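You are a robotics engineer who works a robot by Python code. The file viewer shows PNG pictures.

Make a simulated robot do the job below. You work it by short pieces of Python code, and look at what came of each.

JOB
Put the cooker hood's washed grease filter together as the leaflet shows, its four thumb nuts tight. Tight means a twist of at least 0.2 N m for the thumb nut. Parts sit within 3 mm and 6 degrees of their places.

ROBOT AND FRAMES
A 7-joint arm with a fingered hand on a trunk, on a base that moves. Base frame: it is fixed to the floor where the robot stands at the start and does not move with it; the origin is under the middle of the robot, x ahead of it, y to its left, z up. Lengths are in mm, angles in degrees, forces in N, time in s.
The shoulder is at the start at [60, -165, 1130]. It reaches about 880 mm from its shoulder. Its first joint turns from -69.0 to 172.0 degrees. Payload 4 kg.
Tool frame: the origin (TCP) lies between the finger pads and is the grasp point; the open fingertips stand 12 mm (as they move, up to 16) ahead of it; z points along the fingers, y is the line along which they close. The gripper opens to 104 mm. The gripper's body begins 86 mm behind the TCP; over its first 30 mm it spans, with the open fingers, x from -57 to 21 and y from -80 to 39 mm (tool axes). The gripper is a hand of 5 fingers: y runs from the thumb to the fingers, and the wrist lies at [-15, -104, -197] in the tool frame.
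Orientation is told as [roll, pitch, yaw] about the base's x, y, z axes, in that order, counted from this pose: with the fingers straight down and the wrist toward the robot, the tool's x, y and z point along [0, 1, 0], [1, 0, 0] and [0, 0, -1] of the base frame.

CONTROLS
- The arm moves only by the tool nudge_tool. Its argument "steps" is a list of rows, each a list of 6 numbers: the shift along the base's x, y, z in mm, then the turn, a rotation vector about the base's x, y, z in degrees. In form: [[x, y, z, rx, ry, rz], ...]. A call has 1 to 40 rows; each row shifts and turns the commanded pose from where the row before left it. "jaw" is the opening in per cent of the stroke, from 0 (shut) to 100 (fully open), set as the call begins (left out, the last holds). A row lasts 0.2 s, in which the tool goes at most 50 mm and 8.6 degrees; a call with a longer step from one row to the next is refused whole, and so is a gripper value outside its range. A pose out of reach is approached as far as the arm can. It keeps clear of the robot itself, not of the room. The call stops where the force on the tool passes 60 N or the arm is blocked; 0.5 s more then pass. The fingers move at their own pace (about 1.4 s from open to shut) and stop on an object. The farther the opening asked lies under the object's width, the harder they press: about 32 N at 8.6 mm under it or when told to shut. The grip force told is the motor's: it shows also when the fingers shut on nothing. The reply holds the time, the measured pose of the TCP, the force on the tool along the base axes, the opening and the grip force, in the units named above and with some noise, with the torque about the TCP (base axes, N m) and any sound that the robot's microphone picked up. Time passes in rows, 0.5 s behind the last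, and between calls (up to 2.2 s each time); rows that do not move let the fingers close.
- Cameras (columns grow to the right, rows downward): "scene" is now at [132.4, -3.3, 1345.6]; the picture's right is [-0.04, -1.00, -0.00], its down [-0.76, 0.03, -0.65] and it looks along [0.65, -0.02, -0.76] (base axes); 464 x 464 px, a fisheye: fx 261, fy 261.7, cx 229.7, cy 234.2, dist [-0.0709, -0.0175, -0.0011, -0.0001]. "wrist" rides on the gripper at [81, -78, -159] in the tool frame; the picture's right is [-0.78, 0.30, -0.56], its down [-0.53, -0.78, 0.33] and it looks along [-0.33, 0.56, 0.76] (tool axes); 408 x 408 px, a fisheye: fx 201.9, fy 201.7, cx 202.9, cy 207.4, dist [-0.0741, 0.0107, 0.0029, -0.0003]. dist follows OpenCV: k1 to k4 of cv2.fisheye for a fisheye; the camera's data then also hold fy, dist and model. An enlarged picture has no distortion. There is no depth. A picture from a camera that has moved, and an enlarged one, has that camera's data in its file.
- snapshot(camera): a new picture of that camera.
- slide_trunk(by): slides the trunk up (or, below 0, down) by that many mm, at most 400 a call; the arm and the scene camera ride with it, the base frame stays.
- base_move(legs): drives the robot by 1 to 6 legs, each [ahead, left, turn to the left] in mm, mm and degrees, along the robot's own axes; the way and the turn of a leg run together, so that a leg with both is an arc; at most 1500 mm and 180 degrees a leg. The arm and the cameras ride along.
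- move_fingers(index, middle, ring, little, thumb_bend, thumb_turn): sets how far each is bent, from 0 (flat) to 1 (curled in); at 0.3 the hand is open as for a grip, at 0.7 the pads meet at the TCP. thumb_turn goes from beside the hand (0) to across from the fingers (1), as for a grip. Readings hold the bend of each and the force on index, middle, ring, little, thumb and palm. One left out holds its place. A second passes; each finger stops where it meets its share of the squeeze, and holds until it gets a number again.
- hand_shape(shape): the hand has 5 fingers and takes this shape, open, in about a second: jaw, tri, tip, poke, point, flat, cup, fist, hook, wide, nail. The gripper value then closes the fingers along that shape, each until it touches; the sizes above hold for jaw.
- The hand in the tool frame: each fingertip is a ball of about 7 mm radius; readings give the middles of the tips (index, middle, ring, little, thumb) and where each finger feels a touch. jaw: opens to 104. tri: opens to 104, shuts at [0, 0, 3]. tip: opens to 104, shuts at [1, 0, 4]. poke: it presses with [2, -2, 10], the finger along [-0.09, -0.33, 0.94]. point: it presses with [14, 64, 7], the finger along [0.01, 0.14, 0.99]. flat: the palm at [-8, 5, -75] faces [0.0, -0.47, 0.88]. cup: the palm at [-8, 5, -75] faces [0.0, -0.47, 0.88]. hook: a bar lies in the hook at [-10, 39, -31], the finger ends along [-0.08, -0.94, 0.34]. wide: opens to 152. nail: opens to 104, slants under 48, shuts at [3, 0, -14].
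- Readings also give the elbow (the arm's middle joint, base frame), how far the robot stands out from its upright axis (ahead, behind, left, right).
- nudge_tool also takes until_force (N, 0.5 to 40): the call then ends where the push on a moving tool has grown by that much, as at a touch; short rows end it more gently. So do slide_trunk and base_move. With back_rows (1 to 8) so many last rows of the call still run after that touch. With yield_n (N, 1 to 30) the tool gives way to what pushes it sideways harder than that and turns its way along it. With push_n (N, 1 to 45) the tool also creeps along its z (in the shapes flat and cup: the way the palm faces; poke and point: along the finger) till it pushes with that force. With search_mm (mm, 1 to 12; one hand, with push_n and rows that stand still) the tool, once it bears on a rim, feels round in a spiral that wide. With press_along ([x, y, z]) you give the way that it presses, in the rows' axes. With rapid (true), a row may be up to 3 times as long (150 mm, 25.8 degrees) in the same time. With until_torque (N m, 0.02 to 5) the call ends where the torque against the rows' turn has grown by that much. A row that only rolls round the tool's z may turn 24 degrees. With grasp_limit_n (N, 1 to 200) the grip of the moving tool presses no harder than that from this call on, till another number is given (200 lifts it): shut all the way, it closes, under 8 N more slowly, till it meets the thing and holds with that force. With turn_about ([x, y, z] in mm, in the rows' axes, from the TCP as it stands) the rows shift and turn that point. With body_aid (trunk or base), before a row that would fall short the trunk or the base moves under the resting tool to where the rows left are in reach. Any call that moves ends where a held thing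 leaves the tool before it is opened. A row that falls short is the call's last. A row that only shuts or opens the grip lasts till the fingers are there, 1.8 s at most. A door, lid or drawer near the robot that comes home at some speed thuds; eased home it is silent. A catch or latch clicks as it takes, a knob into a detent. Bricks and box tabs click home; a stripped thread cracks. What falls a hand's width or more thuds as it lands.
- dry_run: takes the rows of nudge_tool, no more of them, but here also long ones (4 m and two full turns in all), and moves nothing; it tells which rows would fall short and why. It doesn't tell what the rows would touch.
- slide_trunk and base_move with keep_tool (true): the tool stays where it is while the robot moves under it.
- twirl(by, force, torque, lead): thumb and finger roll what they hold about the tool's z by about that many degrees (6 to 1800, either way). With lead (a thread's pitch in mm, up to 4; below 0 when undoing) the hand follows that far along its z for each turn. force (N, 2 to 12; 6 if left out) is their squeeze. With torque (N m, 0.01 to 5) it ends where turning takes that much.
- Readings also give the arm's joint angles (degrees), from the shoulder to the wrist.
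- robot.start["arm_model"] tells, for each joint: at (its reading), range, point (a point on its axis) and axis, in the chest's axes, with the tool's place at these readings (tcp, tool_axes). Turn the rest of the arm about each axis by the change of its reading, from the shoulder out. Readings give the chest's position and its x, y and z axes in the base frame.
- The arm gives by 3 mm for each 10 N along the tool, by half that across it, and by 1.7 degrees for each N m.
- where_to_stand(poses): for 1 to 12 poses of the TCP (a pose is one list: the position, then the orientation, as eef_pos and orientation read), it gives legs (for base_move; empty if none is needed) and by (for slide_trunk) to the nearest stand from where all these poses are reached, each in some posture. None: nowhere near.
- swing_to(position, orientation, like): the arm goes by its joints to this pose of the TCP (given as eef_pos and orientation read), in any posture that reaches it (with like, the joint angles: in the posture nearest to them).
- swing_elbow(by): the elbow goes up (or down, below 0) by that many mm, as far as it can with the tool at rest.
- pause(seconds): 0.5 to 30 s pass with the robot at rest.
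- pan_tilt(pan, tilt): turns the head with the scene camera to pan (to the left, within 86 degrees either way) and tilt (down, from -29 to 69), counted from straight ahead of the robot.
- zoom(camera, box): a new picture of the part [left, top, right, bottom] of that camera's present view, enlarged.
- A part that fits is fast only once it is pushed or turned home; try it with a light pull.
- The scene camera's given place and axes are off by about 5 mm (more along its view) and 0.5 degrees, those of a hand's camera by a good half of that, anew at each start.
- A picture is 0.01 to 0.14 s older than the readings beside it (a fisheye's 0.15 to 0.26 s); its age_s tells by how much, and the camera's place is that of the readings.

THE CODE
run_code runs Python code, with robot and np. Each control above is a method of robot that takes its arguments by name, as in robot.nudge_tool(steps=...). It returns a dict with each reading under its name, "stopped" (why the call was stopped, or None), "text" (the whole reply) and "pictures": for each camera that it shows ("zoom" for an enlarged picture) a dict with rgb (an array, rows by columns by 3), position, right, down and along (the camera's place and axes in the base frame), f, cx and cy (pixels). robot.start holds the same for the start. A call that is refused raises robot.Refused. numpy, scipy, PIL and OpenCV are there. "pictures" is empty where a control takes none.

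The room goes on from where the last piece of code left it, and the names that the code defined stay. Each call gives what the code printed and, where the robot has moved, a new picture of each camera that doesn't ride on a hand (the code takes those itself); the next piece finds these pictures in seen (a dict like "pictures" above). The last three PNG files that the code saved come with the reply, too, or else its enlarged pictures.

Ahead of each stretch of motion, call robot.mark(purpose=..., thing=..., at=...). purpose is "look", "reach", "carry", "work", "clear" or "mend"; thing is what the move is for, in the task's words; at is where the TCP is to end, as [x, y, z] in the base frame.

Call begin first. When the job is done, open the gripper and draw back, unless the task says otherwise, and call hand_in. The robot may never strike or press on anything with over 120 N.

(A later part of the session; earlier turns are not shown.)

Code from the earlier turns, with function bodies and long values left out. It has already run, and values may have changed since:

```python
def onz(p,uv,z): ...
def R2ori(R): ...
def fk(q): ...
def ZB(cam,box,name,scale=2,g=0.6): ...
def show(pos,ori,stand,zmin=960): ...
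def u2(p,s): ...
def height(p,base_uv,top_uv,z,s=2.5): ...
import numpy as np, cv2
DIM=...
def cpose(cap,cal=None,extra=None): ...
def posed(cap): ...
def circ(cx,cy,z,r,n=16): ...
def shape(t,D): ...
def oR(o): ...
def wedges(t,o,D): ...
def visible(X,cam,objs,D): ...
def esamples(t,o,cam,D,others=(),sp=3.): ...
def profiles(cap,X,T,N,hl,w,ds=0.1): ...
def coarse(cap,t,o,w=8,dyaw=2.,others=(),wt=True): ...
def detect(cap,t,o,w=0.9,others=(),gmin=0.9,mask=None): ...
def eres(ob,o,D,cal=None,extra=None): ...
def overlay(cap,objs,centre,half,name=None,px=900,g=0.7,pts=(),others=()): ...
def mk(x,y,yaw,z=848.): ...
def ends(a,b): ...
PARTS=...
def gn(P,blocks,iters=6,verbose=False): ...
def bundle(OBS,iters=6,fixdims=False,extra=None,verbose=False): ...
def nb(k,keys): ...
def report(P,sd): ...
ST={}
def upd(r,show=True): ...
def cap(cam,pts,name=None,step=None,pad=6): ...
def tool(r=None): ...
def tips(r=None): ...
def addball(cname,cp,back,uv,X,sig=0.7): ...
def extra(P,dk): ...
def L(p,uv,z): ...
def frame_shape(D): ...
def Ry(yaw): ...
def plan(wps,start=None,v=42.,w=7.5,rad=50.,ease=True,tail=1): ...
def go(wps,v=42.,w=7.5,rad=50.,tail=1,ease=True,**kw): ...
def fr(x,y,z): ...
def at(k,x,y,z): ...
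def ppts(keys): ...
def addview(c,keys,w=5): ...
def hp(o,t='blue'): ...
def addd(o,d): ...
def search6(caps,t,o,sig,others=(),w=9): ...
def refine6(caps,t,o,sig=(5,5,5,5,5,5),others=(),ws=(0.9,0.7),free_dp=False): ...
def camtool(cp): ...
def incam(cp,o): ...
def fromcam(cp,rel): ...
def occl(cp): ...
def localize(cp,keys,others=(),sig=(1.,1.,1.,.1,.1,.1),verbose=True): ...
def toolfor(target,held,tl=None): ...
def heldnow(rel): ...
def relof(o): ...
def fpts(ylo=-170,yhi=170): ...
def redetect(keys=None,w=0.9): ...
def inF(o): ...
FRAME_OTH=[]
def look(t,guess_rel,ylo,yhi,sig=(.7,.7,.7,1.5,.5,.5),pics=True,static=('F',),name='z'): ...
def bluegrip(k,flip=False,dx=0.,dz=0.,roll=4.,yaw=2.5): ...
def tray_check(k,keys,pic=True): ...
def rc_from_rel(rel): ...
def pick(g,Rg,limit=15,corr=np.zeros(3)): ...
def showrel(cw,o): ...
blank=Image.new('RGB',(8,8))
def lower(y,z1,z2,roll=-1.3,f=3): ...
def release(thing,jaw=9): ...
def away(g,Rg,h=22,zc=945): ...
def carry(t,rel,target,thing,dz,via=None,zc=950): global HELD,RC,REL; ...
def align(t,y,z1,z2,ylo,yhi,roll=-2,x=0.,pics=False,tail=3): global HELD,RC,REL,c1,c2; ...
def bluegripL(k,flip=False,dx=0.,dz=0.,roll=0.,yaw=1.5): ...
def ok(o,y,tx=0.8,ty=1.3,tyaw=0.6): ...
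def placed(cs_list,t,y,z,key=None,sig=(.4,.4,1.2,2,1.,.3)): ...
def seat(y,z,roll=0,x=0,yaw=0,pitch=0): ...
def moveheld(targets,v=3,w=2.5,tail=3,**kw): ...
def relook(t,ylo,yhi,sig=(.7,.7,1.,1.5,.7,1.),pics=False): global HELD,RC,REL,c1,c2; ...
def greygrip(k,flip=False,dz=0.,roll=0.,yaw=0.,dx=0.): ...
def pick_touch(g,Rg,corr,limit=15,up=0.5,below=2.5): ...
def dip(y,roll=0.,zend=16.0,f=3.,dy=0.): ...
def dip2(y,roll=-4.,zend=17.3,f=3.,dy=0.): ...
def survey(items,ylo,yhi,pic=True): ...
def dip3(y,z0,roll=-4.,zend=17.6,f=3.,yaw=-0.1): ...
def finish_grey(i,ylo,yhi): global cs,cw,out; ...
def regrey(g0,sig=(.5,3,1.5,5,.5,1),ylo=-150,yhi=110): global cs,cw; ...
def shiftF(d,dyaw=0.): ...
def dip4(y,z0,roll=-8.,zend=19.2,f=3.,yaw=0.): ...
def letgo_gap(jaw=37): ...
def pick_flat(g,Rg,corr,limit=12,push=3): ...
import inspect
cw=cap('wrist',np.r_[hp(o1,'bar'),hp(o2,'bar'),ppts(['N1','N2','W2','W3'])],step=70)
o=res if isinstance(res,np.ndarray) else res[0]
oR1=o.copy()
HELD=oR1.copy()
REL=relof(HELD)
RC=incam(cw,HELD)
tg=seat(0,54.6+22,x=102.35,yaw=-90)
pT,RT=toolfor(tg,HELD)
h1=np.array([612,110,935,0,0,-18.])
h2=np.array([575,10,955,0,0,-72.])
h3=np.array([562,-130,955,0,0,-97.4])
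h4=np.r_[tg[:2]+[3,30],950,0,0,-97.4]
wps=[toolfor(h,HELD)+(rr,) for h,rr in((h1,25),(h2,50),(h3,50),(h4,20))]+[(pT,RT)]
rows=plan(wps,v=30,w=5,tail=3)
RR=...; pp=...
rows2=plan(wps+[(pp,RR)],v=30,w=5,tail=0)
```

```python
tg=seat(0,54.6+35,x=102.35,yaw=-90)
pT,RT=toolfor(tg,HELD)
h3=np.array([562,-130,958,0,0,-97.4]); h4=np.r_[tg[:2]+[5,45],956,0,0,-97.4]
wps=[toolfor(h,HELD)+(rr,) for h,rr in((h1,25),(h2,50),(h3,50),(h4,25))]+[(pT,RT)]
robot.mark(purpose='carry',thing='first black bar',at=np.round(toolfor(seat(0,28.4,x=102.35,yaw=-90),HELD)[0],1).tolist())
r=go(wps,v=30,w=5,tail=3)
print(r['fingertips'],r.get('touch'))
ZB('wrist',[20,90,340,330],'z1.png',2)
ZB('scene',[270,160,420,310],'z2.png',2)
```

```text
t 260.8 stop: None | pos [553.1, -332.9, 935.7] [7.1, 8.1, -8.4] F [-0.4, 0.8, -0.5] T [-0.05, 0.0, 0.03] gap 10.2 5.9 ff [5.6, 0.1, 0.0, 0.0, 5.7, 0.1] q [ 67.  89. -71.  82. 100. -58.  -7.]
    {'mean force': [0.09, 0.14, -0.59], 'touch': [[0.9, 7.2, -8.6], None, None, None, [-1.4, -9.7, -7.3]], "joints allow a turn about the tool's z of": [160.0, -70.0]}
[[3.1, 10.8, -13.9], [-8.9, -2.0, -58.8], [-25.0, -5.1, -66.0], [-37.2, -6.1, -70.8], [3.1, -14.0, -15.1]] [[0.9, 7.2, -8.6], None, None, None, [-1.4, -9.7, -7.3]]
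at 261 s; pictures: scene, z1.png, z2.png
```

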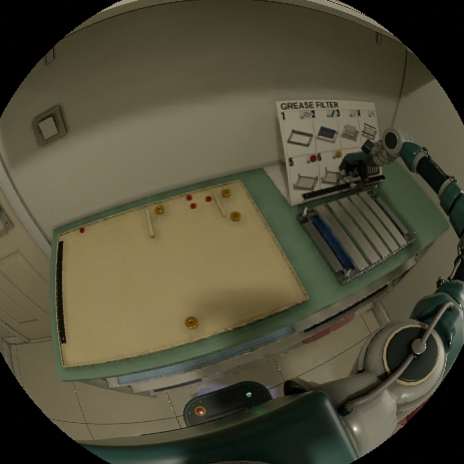

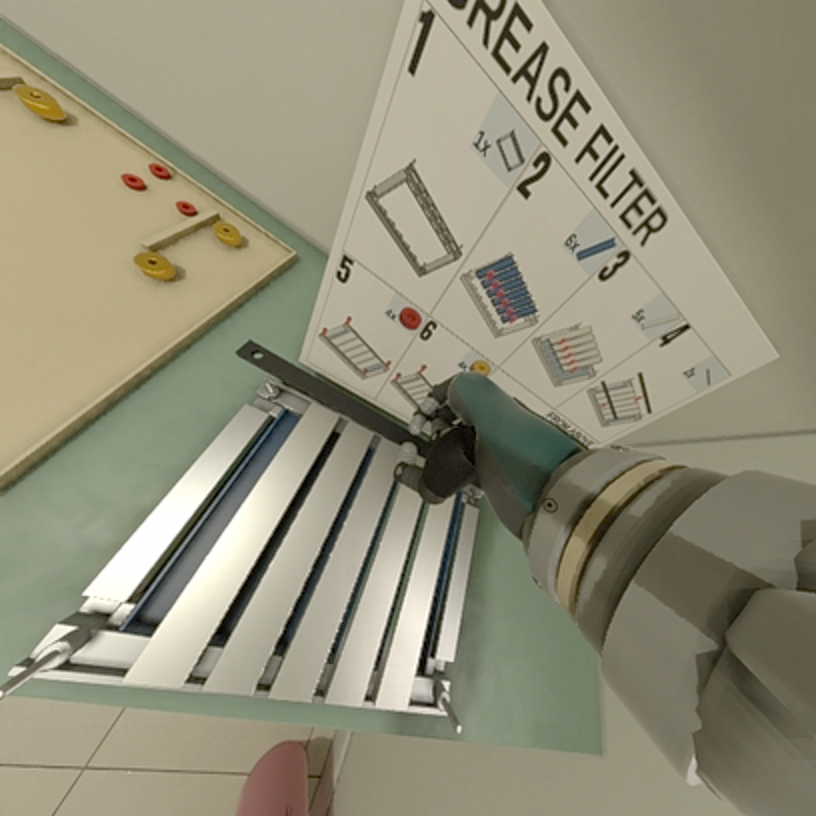

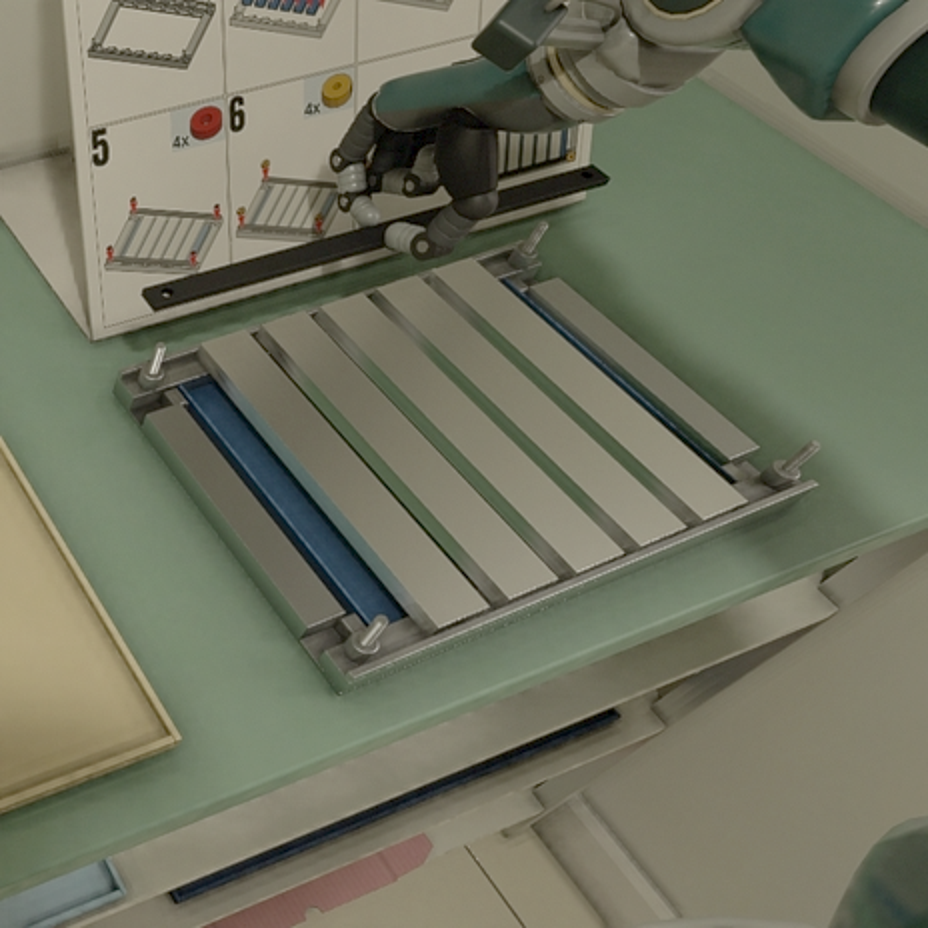

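```python
HELD,cw,cs=look('bar',RC,-170,170,sig=(1,1,1.5,3,1.5,1),pics=True)
RC=incam(cw,HELD); REL=relof(HELD); print(RC)
def holes(o):
    Ro=oR(o); out=[]
    for s in(-1,1):
        pw=o[:3]+Ro@np.array([s*DIM['Dr']/2,0,0]); q=inF(np.r_[pw,0,0,0])[:3]
        out.append(q-np.array([np.sign(q[0])*102.35,np.sign(q[1])*149.74,0]))
    return np.round(out,2)
print(holes(HELD))
```

```text
loc wrist shift [ 1.5   0.64 -0.92] rot [0.   0.06 0.04] n 285 / 291 med 0.15
loc scene shift [ 0.59 -0.09  0.02] rot [0.01 0.01 0.07] n 471 / 522 med 0.11
held in frame [102.32   2.03  88.42  -0.87  -1.22 -92.75] [0.11 0.09 0.1  0.53 0.04 0.04] [(131, 164, 0.13), (78, 159, 0.12)]
(array([  1.6 ,  33.85, 189.17]), array([[ 0.84,  0.38,  0.4 ],
       [ 0.51, -0.81, -0.3 ],
       [ 0.21,  0.46, -0.87]]))
[[ 7.16  1.83 85.24]
 [-7.22  2.24 91.6 ]]
at 261 s; pictures: z1.png, z2.png
```

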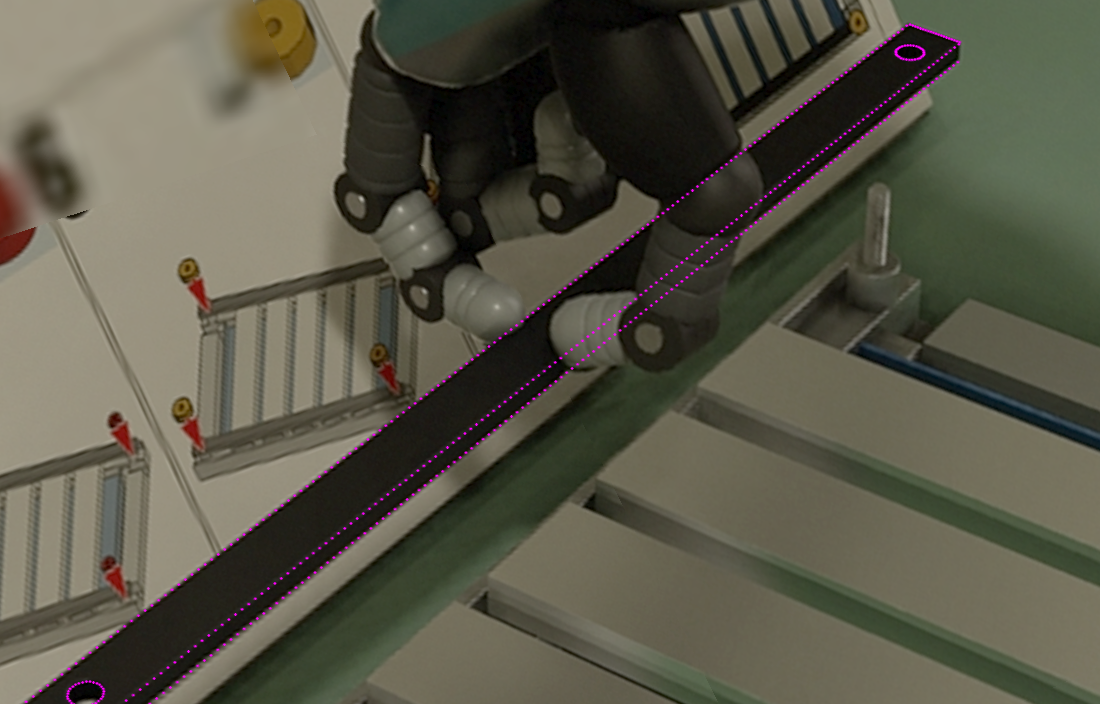

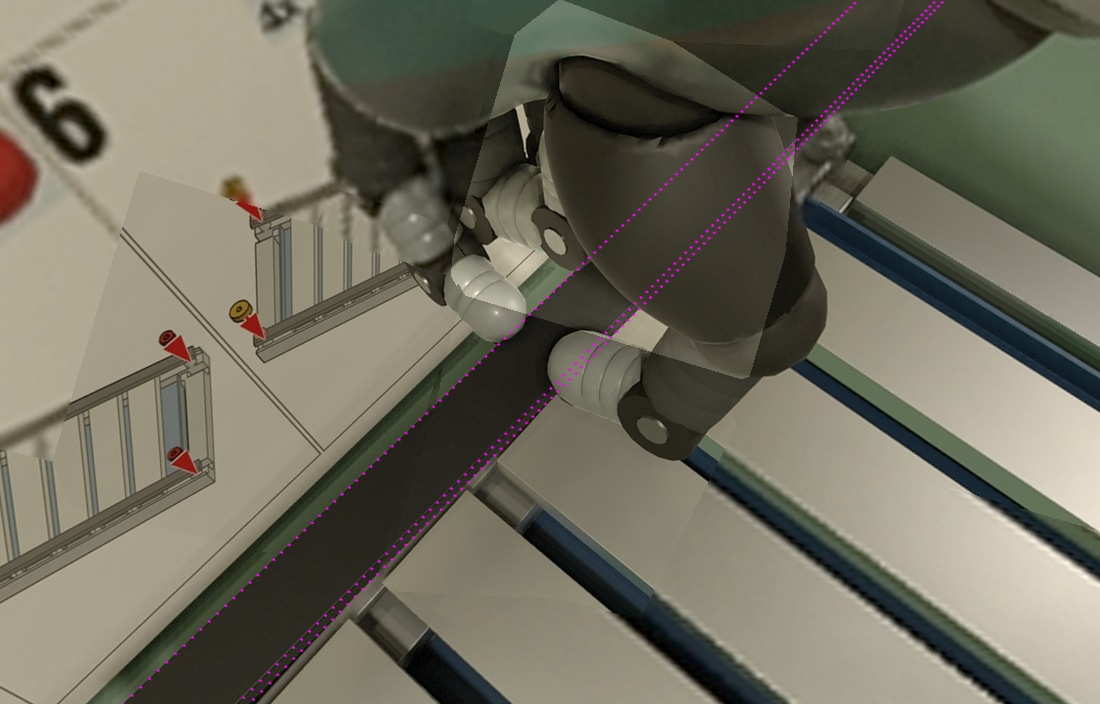

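```python
def barpose(xs,zl,zr,dxl=0,dxr=0,dy=0,roll=0):
    # bar with left hole (frame +y) at height zl, right hole at zr
    pit=-np.degrees(np.arcsin((zr-zl)/DIM['Dr'])); yw=-90+np.degrees((dxr-dxl)/DIM['Dr'])
    return seat(dy+149.74*(1-np.cos(np.radians(pit))),(zl+zr)/2,x=xs+(dxl+dxr)/2,yaw=yw,pitch=pit,roll=roll)
def barlook(sig=(0.7,0.7,1,2,0.7,0.7),pics=False):
    global HELD,RC,REL,cw,cs
    HELD,cw,cs=look('bar',RC,-170,170,sig=sig,pics=pics)
    RC=incam(cw,HELD); REL=relof(HELD); print('holes (dx,dy,z) left,right',holes(HELD).tolist())
    if not pics: blank.save('z1.png')
tg=barpose(102.35,58.5,68); print(holes(tg))
moveheld([tg],v=6,w=1,tail=3)
barlook()
```

```text
[[ 0.    0.   58.5 ]
 [ 0.    0.15 68.  ]]
t 262.6 stop: None | pos [553.7, -335.4, 909.5] [6.7, 7.0, -5.6] F [0.2, 0.9, -0.9] T [0.02, -0.03, -0.01] gap 10.2 6.2 ff [5.0, 0.1, 0.0, 0.0, 4.9, 0.0] q [ 64.  89. -72.  80. 104. -54. -13.]
    {'mean force': [0.16, 0.24, -1.24], 'touch': [[0.3, 7.7, -10.1], None, None, None, [-1.1, -9.7, -8.0]], "joints allow a turn about the tool's z of": [170.0, -70.0]}
loc wrist shift [1.38 0.03 0.42] rot [-0.06  0.05  0.1 ] n 238 / 241 med 0.13
loc scene shift [ 0.59  0.06 -0.46] rot [0.01 0.04 0.03] n 473 / 513 med 0.09
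held in frame [102.69   0.49  63.22   0.38  -1.76 -89.91] [0.11 0.09 0.12 0.62 0.04 0.04] [(125, 164, 0.17), (79, 159, 0.1)]
holes (dx,dy,z) left,right [[0.1, 0.42, 58.62], [0.58, 0.56, 67.81]]
at 263 s; pictures: scene, z1.png
```

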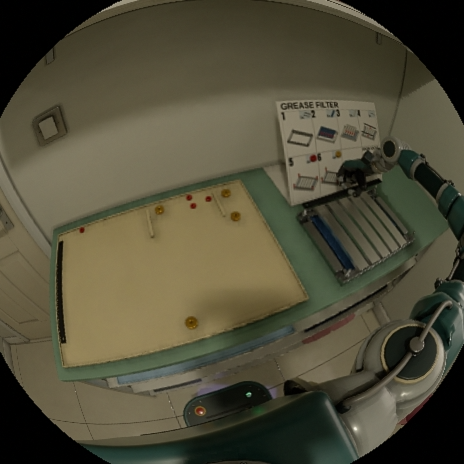

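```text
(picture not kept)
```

```python
moveheld([barpose(102.35,48,57.5)],v=2.5,w=1,tail=3)
barlook()
```

```text
t 264.3 stop: None | pos [553.2, -335.0, 899.3] [6.7, 7.8, -5.5] F [-0.5, 0.0, -1.5] T [0.01, -0.01, -0.06] gap 8.8 6.2 ff [5.4, 0.0, 0.1, 0.0, 5.0, 0.0] q [ 63.  88. -73.  80. 104. -53. -13.]
    {'mean force': [-0.03, 0.06, -0.69], 'touch': [[-0.6, 7.0, -7.1], None, None, None, [-1.4, -8.8, -8.4]], "joints allow a turn about the tool's z of": [170.0, -70.0]}
loc wrist shift [ 2.06  0.26 -0.42] rot [ 0.07 -0.02  0.12] n 205 / 222 med 0.14
loc scene shift [ 1.25 -0.15 -0.87] rot [-0.01  0.07  0.03] n 430 / 476 med 0.1
held in frame [103.22  -1.54  53.29  -5.87  -0.8  -92.04] [0.68 0.39 0.45 1.13 0.13 0.12] [(48, 164, 0.05), (20, 159, 0.3)]
holes (dx,dy,z) left,right [[6.2, -1.64, 51.2], [-4.46, -1.43, 55.37]]
at 264 s; pictures: scene, z1.png
```

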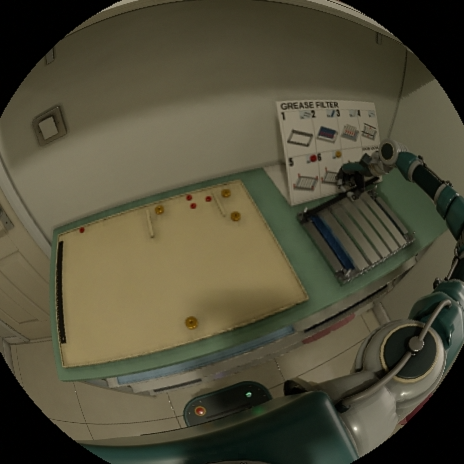

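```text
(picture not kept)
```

```python
ZB('scene',[295,165,395,215],'z1.png',2,g=0.55)
overlay(cs,[],fr(102.35,140,50),(45,35),'z2.png',800)
overlay(cw,[],fr(102.35,70,50),(120,70),'z3.png',1100)
```

```text
at 264 s; pictures: z1.png, z2.png, z3.png
```

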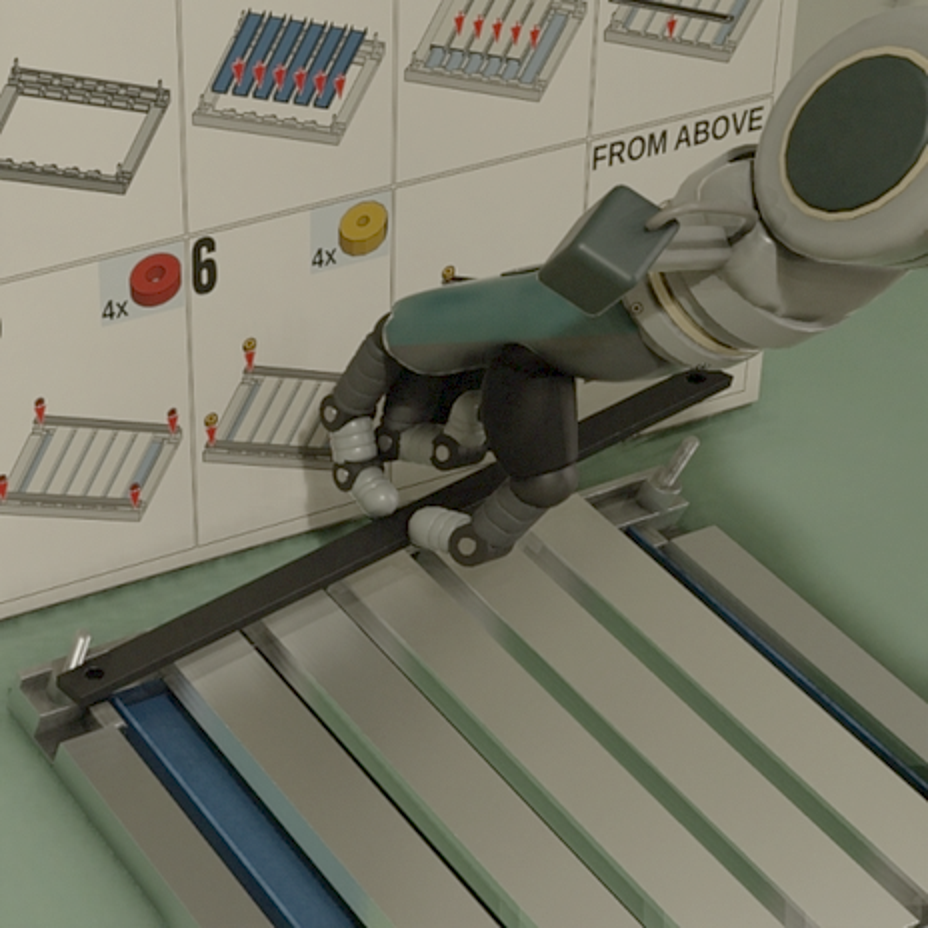

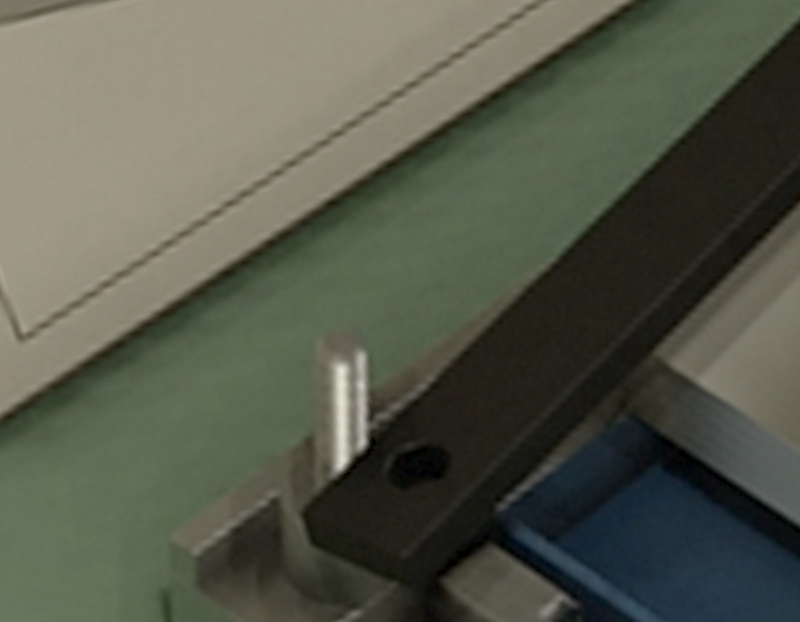

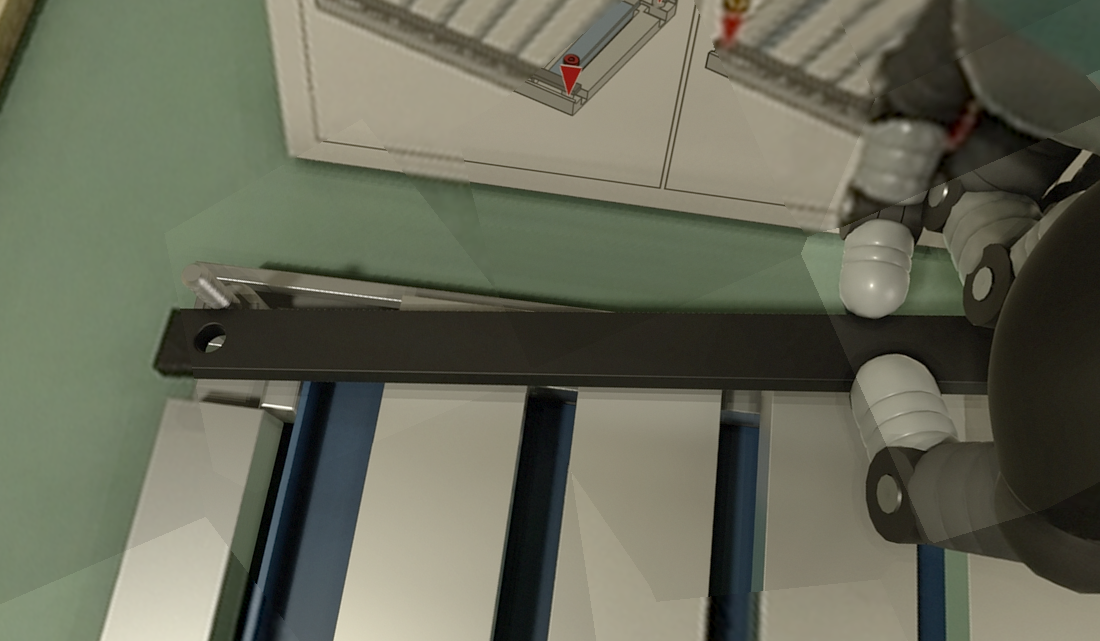

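```python
o=barpose(102.35,36,70,dxl=-11,dxr=11)
cs=cap('scene',np.r_[hp(o,'bar'),fpts(-170,170)],step=55); localize(cs,['F'],others=FRAME_OTH)
res=search6([cs,cw],'bar',o,(2,2,3,8,2,1.5),w=16); print(res)
res=refine6([cs,cw],'bar',res[0]); print(res)
o=res[0]; print(inF(o),holes(o))
overlay(cs,[('bar',o)],o[:3],(140,110),'z1.png',1000)
overlay(cw,[('bar',o)],fr(102.35,70,50),(120,70),'z2.png',1100)
ZB('wrist',[172,192,228,248],'z3.png',2,g=0.45)
```

```text
loc scene shift [ 0.84 -0.05 -0.59] rot [0.01 0.04 0.03] n 448 / 514 med 0.09
(array([ 554.24, -334.84,  902.88,   -9.42,   -7.09,  -93.01]), np.float64(0.7688235817069916))
(array([ 554.11, -334.95,  903.03,  -10.7 ,   -6.99,  -92.96]), array([0.11, 0.12, 0.13, 0.54, 0.05, 0.05]), [(114, 164, 0.14), (75, 159, 0.06)])
[102.46  -0.86  51.03 -10.7   -6.99 -85.57] [[-11.38  -2.41  32.81]
 [ 11.6    0.7   69.26]]
at 264 s; pictures: z1.png, z2.png, z3.png
```

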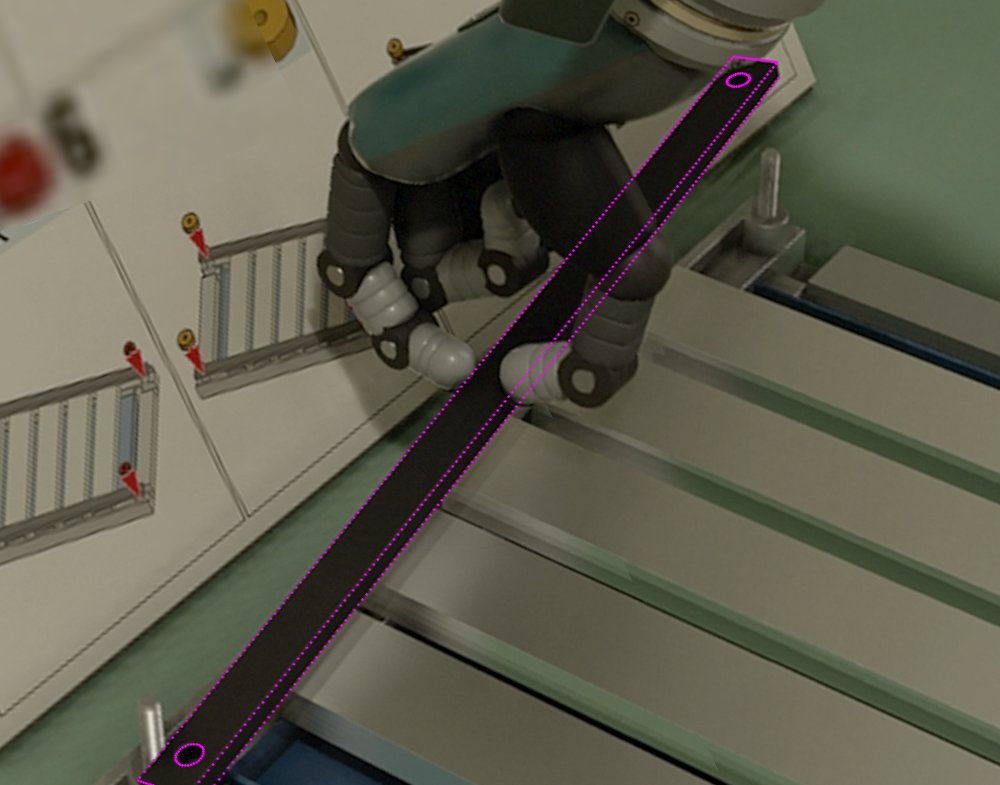

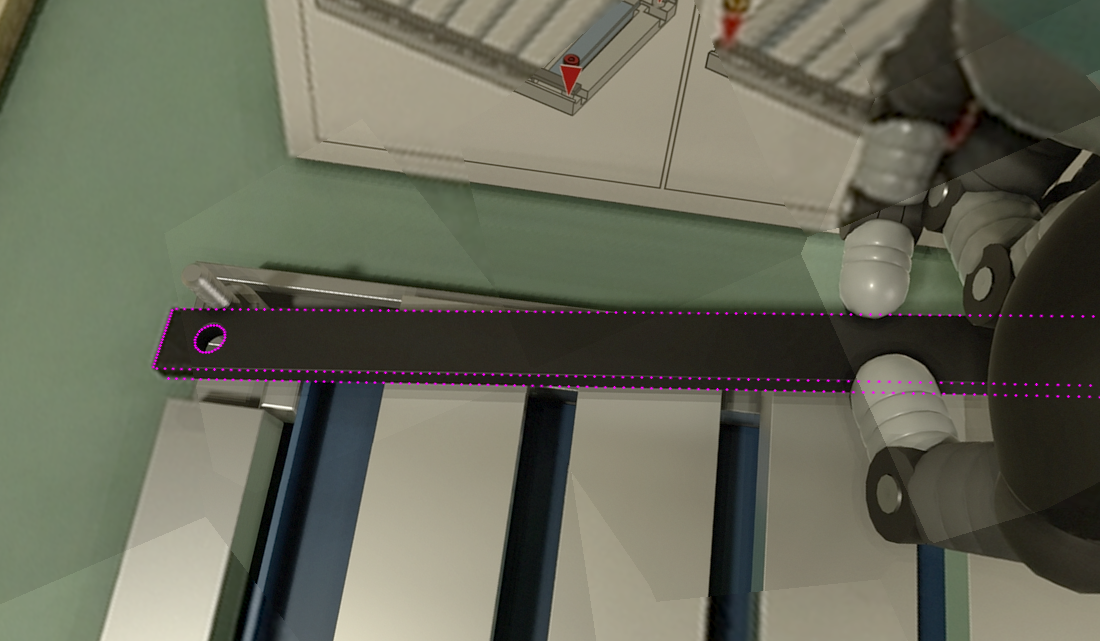

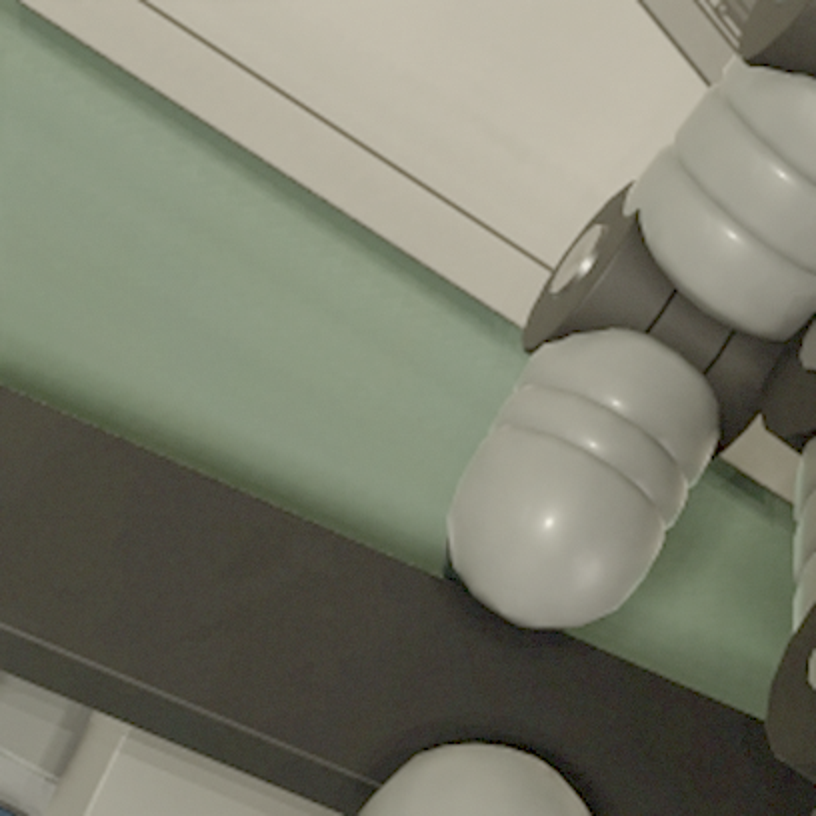

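```python
HELD=o.copy(); RC=incam(cw,HELD); REL=relof(HELD); print(REL[0],RC[0])
tg=barpose(102.35,39,60,dxl=-15,dxr=0); tg[:2]+= (fr(0,-0.8,0)-fr(0,0,0))[:2]; print(holes(tg))
robot.mark(purpose='mend',thing='first black bar',at=np.round(toolfor(tg,HELD)[0],1).tolist())
moveheld([tg],v=3,w=2,tail=3)
print(ST['fingertips'])
ZB('scene',[295,165,395,215],'z1.png',2,g=0.55)
```

```text
[ 0.58  0.39 -3.78] [  1.71  34.91 190.47]
[[-14.98  -0.99  39.  ]
 [ -0.02   0.12  60.  ]]
t 266.2 stop: None | pos [545.5, -333.0, 896.0] [10.1, -2.8, -6.1] F [-0.8, -0.2, -1.1] T [0.02, 0.02, 0.03] gap 8.8 6.4 ff [5.0, 0.1, 0.0, 0.0, 5.0, 0.0] q [ 60.  95. -77.  84. 120. -38. -24.]
    {'mean force': [0.23, -0.02, -0.82], 'touch': [[-0.3, 6.6, -7.6], None, None, None, [-1.7, -8.9, -7.1]], "joints allow a turn about the tool's z of": [190.0, -80.0]}
[[2.7, 13.0, -13.1], [-8.9, -2.0, -58.8], [-25.0, -5.1, -66.0], [-37.2, -6.1, -70.8], [2.1, -14.4, -15.4]]
at 266 s; pictures: scene, z1.png
```

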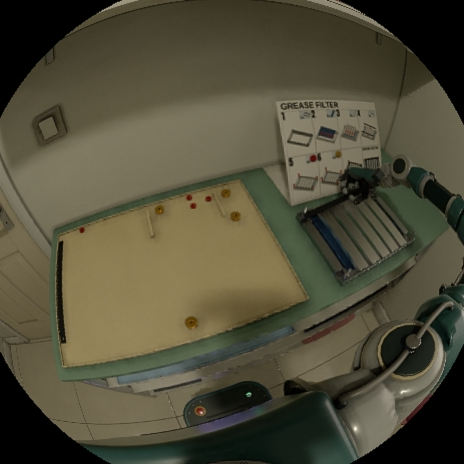

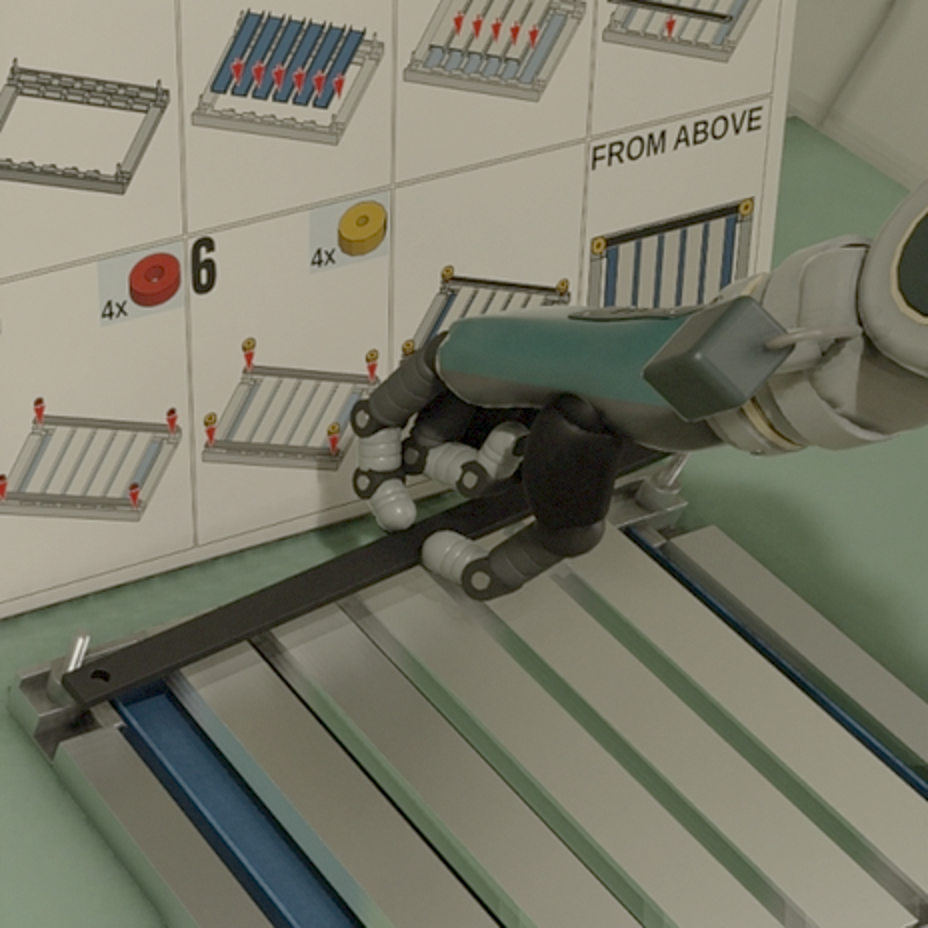

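```python
barlook(sig=(1,1,1.5,3,1.5,1),pics=True); print(RC[0],REL[0])
```

```text
loc wrist shift [ 0.84  0.66 -0.2 ] rot [0.06 0.01 0.05] n 156 / 160 med 0.15
loc scene shift [ 0.64 -0.01 -0.52] rot [0.02 0.04 0.04] n 415 / 445 med 0.09
held in frame [ 94.03  -0.24  48.81   0.2   -4.68 -87.29] [0.11 0.61 1.07 0.65 0.4  0.23] [(85, 164, 0.1), (78, 159, 0.04)]
holes (dx,dy,z) left,right [[-15.37, -0.9, 36.6], [-1.26, 0.43, 61.03]]
[  1.57  35.1  191.2 ] [ 0.62  0.59 -4.75]
at 266 s; pictures: z1.png, z2.png
```

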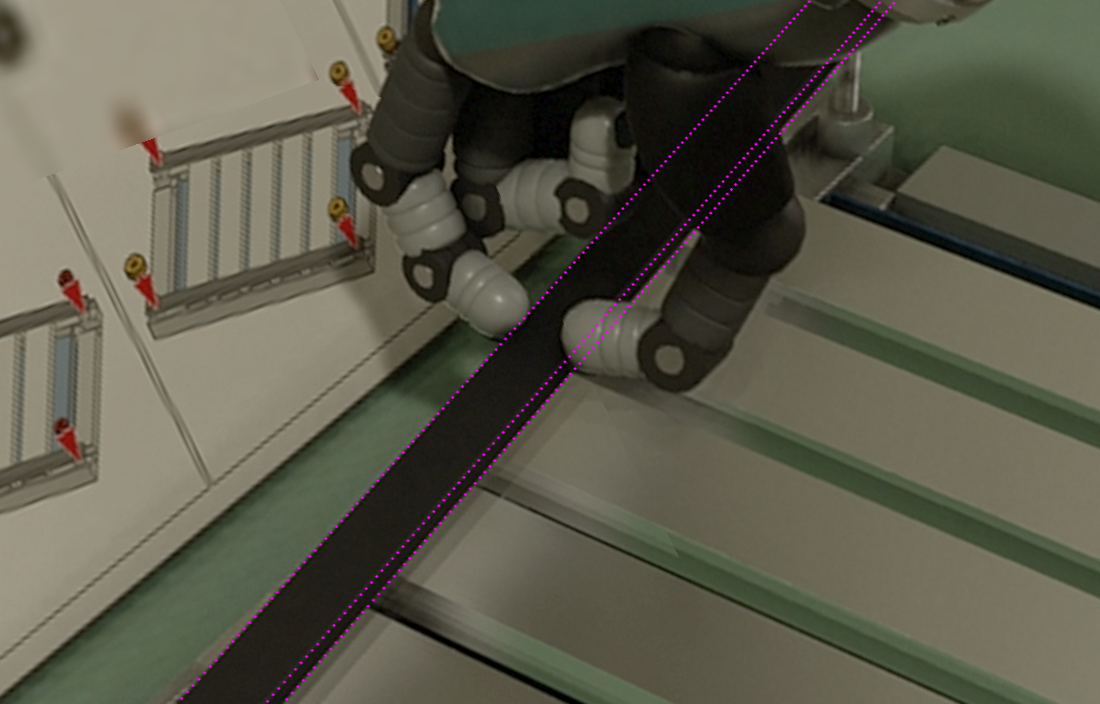

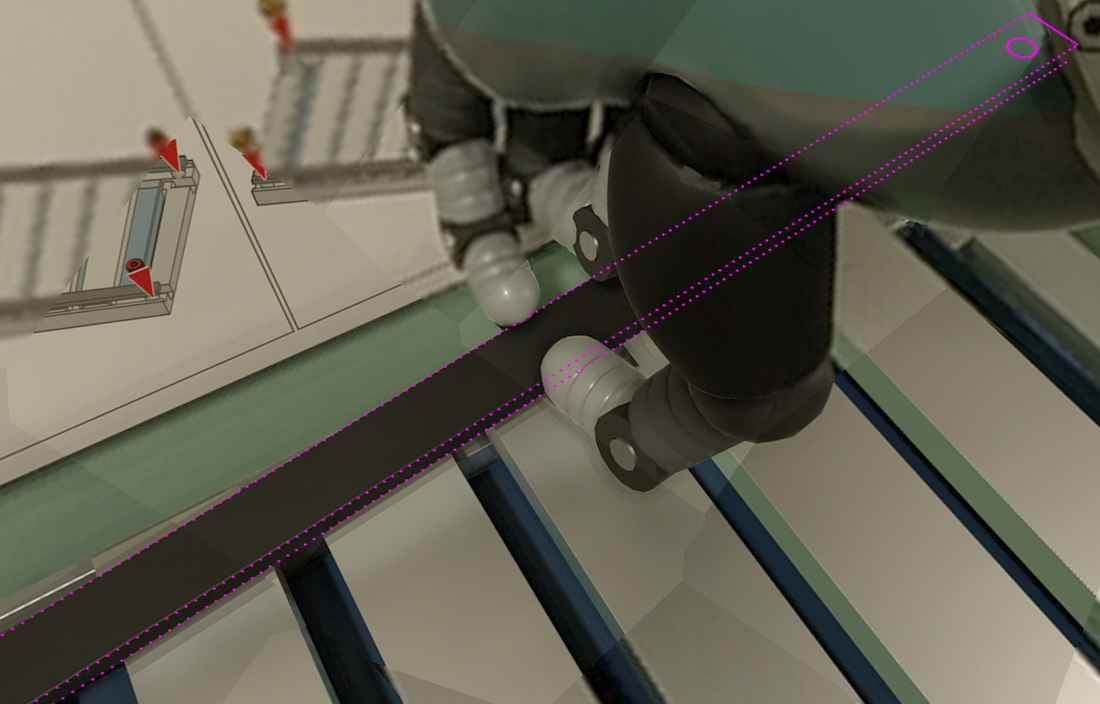

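```python
RCprev=incam(cw,HELD)
RC_old=(np.array([1.71,34.91,190.47]),None)
# earlier in-camera pose recomputed from the stored fit
print('now',RC[0],np.round(RC[1],3))
oo=heldnow((np.array([0.58,0.39,-3.78]),REL[1])); print(inF(oo))
overlay(cs,[('bar',HELD)],fr(102.35,-125,50),(45,40),'z1.png',900,g=0.45)
overlay(cs,[('bar',HELD)],fr(92,135,40),(45,40),'z2.png',900,g=0.45)
overlay(cw,[('bar',HELD)],fr(92,135,40),(45,40),'z3.png',900,g=0.45)
```

```text
now [  1.57  35.1  191.2 ] [[ 0.9   0.25  0.35]
 [ 0.41 -0.77 -0.49]
 [ 0.15  0.58 -0.8 ]]
[ 93.88  -0.11  47.84   0.2   -4.68 -87.29]
at 266 s; pictures: z1.png, z2.png, z3.png
```

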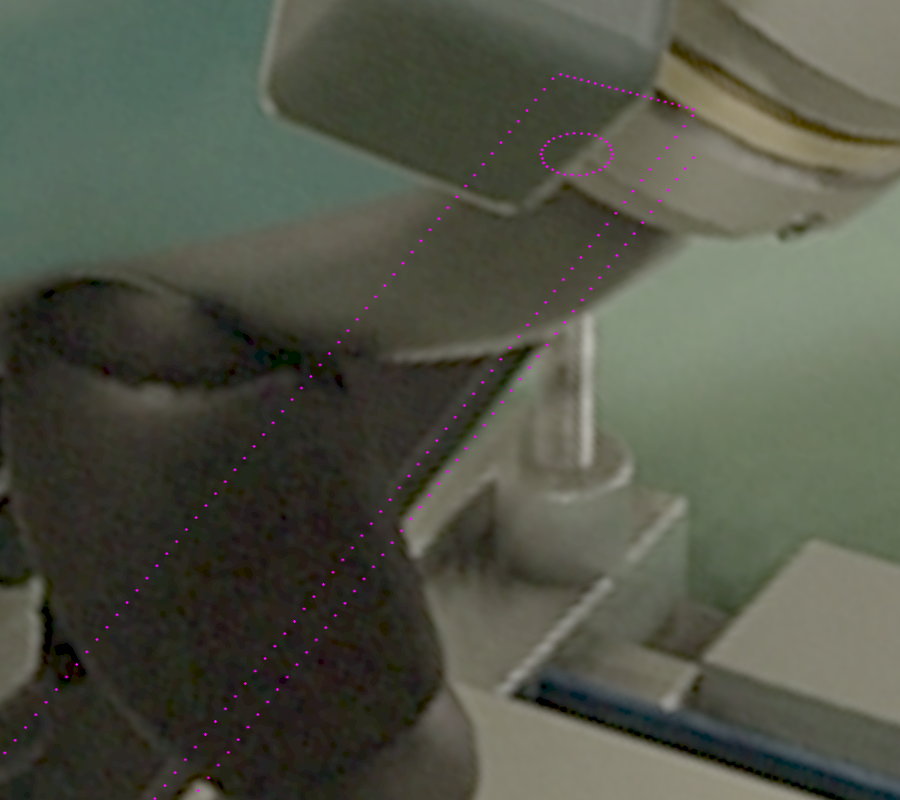

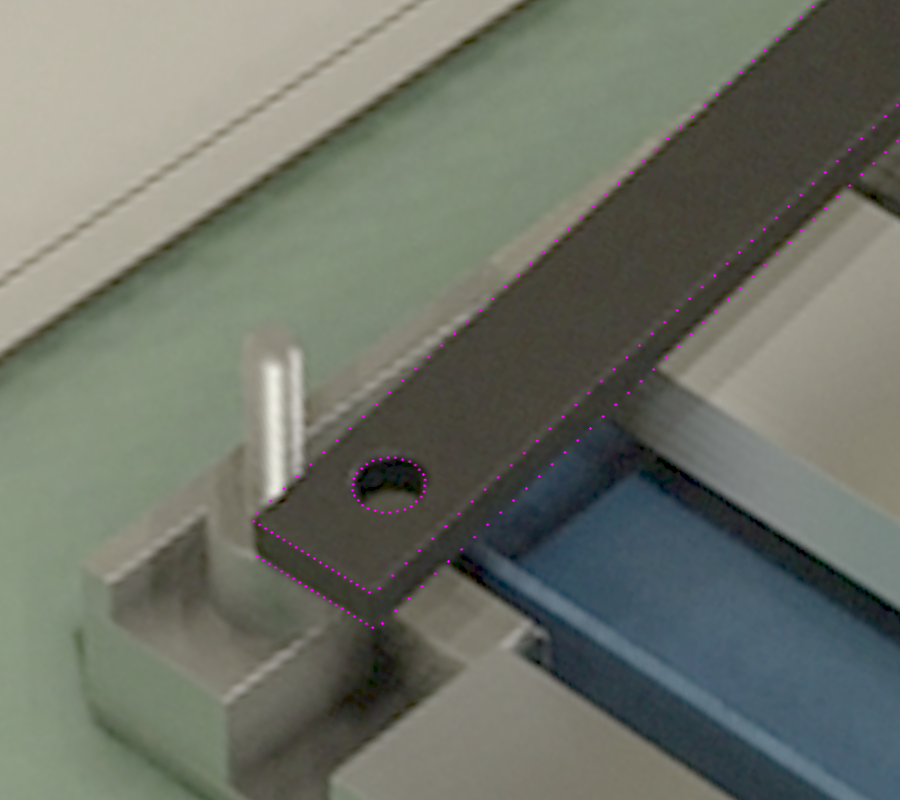

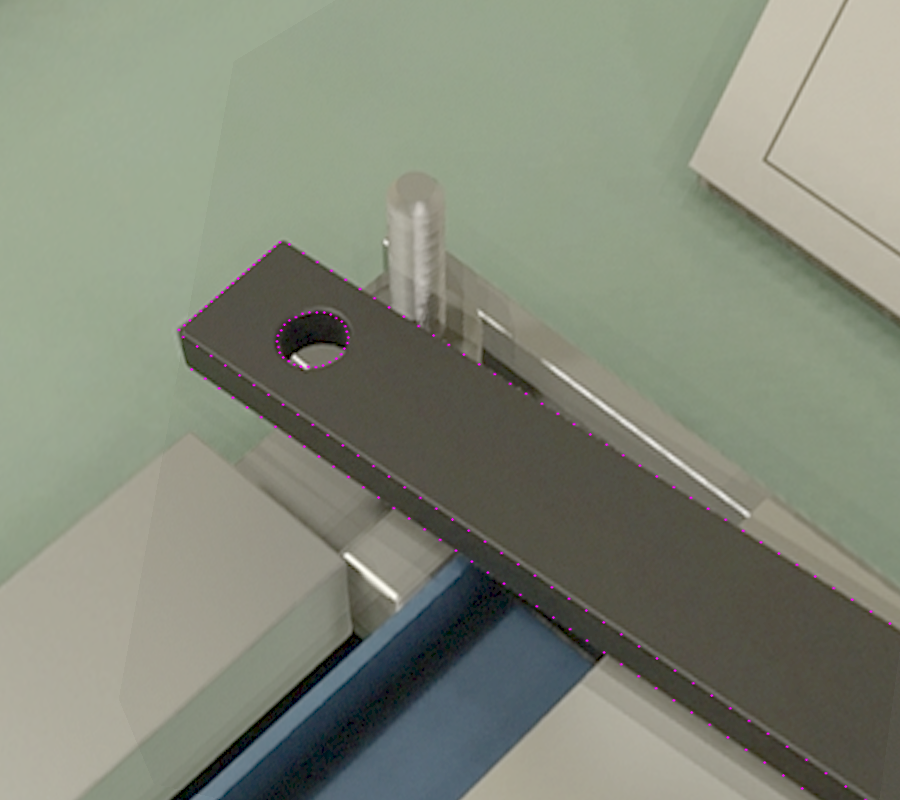

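```python
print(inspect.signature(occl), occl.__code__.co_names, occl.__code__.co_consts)
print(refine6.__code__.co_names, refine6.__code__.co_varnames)
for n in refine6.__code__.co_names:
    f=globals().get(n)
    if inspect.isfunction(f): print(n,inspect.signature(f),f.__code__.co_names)
print(cs.keys())
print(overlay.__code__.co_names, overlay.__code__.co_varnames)
blank.save('z1.png')
```

```text
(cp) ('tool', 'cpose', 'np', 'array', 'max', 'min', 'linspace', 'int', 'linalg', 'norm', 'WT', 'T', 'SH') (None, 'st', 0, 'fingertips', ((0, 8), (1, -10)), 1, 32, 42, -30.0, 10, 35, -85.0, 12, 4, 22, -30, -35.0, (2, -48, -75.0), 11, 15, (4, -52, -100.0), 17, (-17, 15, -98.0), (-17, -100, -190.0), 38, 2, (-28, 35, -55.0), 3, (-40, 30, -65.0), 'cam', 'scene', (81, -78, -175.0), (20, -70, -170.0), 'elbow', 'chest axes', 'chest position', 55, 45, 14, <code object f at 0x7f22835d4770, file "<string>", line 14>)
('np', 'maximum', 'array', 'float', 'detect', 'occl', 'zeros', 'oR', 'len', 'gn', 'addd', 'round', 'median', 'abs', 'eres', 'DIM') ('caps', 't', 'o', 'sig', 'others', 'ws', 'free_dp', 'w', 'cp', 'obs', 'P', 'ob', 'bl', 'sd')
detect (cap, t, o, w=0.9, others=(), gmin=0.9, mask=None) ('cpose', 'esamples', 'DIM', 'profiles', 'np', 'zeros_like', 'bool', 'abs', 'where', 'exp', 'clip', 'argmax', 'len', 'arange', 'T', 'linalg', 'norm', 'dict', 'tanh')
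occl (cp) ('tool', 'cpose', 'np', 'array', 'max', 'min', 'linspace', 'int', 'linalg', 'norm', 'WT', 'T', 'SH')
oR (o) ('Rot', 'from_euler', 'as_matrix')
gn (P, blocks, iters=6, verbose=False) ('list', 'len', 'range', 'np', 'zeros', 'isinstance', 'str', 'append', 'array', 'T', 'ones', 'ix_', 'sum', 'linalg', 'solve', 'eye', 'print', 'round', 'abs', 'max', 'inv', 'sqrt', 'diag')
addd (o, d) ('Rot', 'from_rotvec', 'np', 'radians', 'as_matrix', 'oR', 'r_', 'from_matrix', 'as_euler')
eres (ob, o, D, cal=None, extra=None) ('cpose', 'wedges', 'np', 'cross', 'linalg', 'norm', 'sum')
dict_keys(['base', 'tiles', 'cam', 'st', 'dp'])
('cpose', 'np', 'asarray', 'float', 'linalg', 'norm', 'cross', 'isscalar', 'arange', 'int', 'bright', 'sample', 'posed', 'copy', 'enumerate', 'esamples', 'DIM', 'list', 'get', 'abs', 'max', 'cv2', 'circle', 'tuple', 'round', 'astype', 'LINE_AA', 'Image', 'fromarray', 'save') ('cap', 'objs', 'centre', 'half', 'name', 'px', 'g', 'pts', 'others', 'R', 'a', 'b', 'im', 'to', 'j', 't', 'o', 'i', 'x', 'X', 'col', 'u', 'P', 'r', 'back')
at 266 s; pictures: z1.png
```

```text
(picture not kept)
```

```python
f=occl(cs); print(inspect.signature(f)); P=np.array([fr(94,y,50) for y in(150,100,50,0,-50,-100,-150)]); print(f(P))
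occl0=occl
UNMASK={}
def frinv(P):
    F=PARTS['F'][1]; return (np.atleast_2d(P)-F[:3])@oR(F)
def occl(cp):
    f=occl0(cp); g=UNMASK.get(cp['cam'])
    if g is None: return f
    return lambda P: g(frinv(P),f(P))
```

```text
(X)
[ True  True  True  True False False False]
at 266 s; pictures: none, as the robot has not moved
```

```python
ys=np.arange(40,150,10.)
edge=[HELD[:3]+oR(HELD)@np.array([s,-7.88,0]) for s in ys]
im,back=overlay(cs,[],fr(102.35,-125,50),(45,40),'z1.png',900,g=0.45,pts=edge)
print(ys)
```

```text
Traceback (most recent call last):
  File "code126", line 3, in <module>
    im,back=overlay(cs,[],fr(102.35,-125,50),(45,40),'z1.png',900,g=0.45,pts=edge)
            ~~~~~~~^^^^^^^^^^^^^^^^^^^^^^^^^^^^^^^^^^^^^^^^^^^^^^^^^^^^^^^^^^^^^^^
ValueError: too many values to unpack (expected 2)
at 266 s; pictures: none, as the robot has not moved
```

```python
im,back=overlay(cs,[],fr(102.35,-125,50),(45,40),'z1.png',900,g=0.45)
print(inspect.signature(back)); 
for uv in((410,515),(535,345)):
    try:
        ray=back(*uv)
    except Exception as e:
        ray=back(uv)
    print(ray)
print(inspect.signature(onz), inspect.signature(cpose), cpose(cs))
```

```text
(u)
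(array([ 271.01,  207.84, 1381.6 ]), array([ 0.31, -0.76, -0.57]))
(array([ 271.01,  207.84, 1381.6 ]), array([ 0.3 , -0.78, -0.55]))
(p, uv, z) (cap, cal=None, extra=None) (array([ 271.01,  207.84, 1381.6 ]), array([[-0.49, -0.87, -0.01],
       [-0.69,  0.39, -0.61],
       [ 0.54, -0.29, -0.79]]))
at 266 s; pictures: z1.png
```

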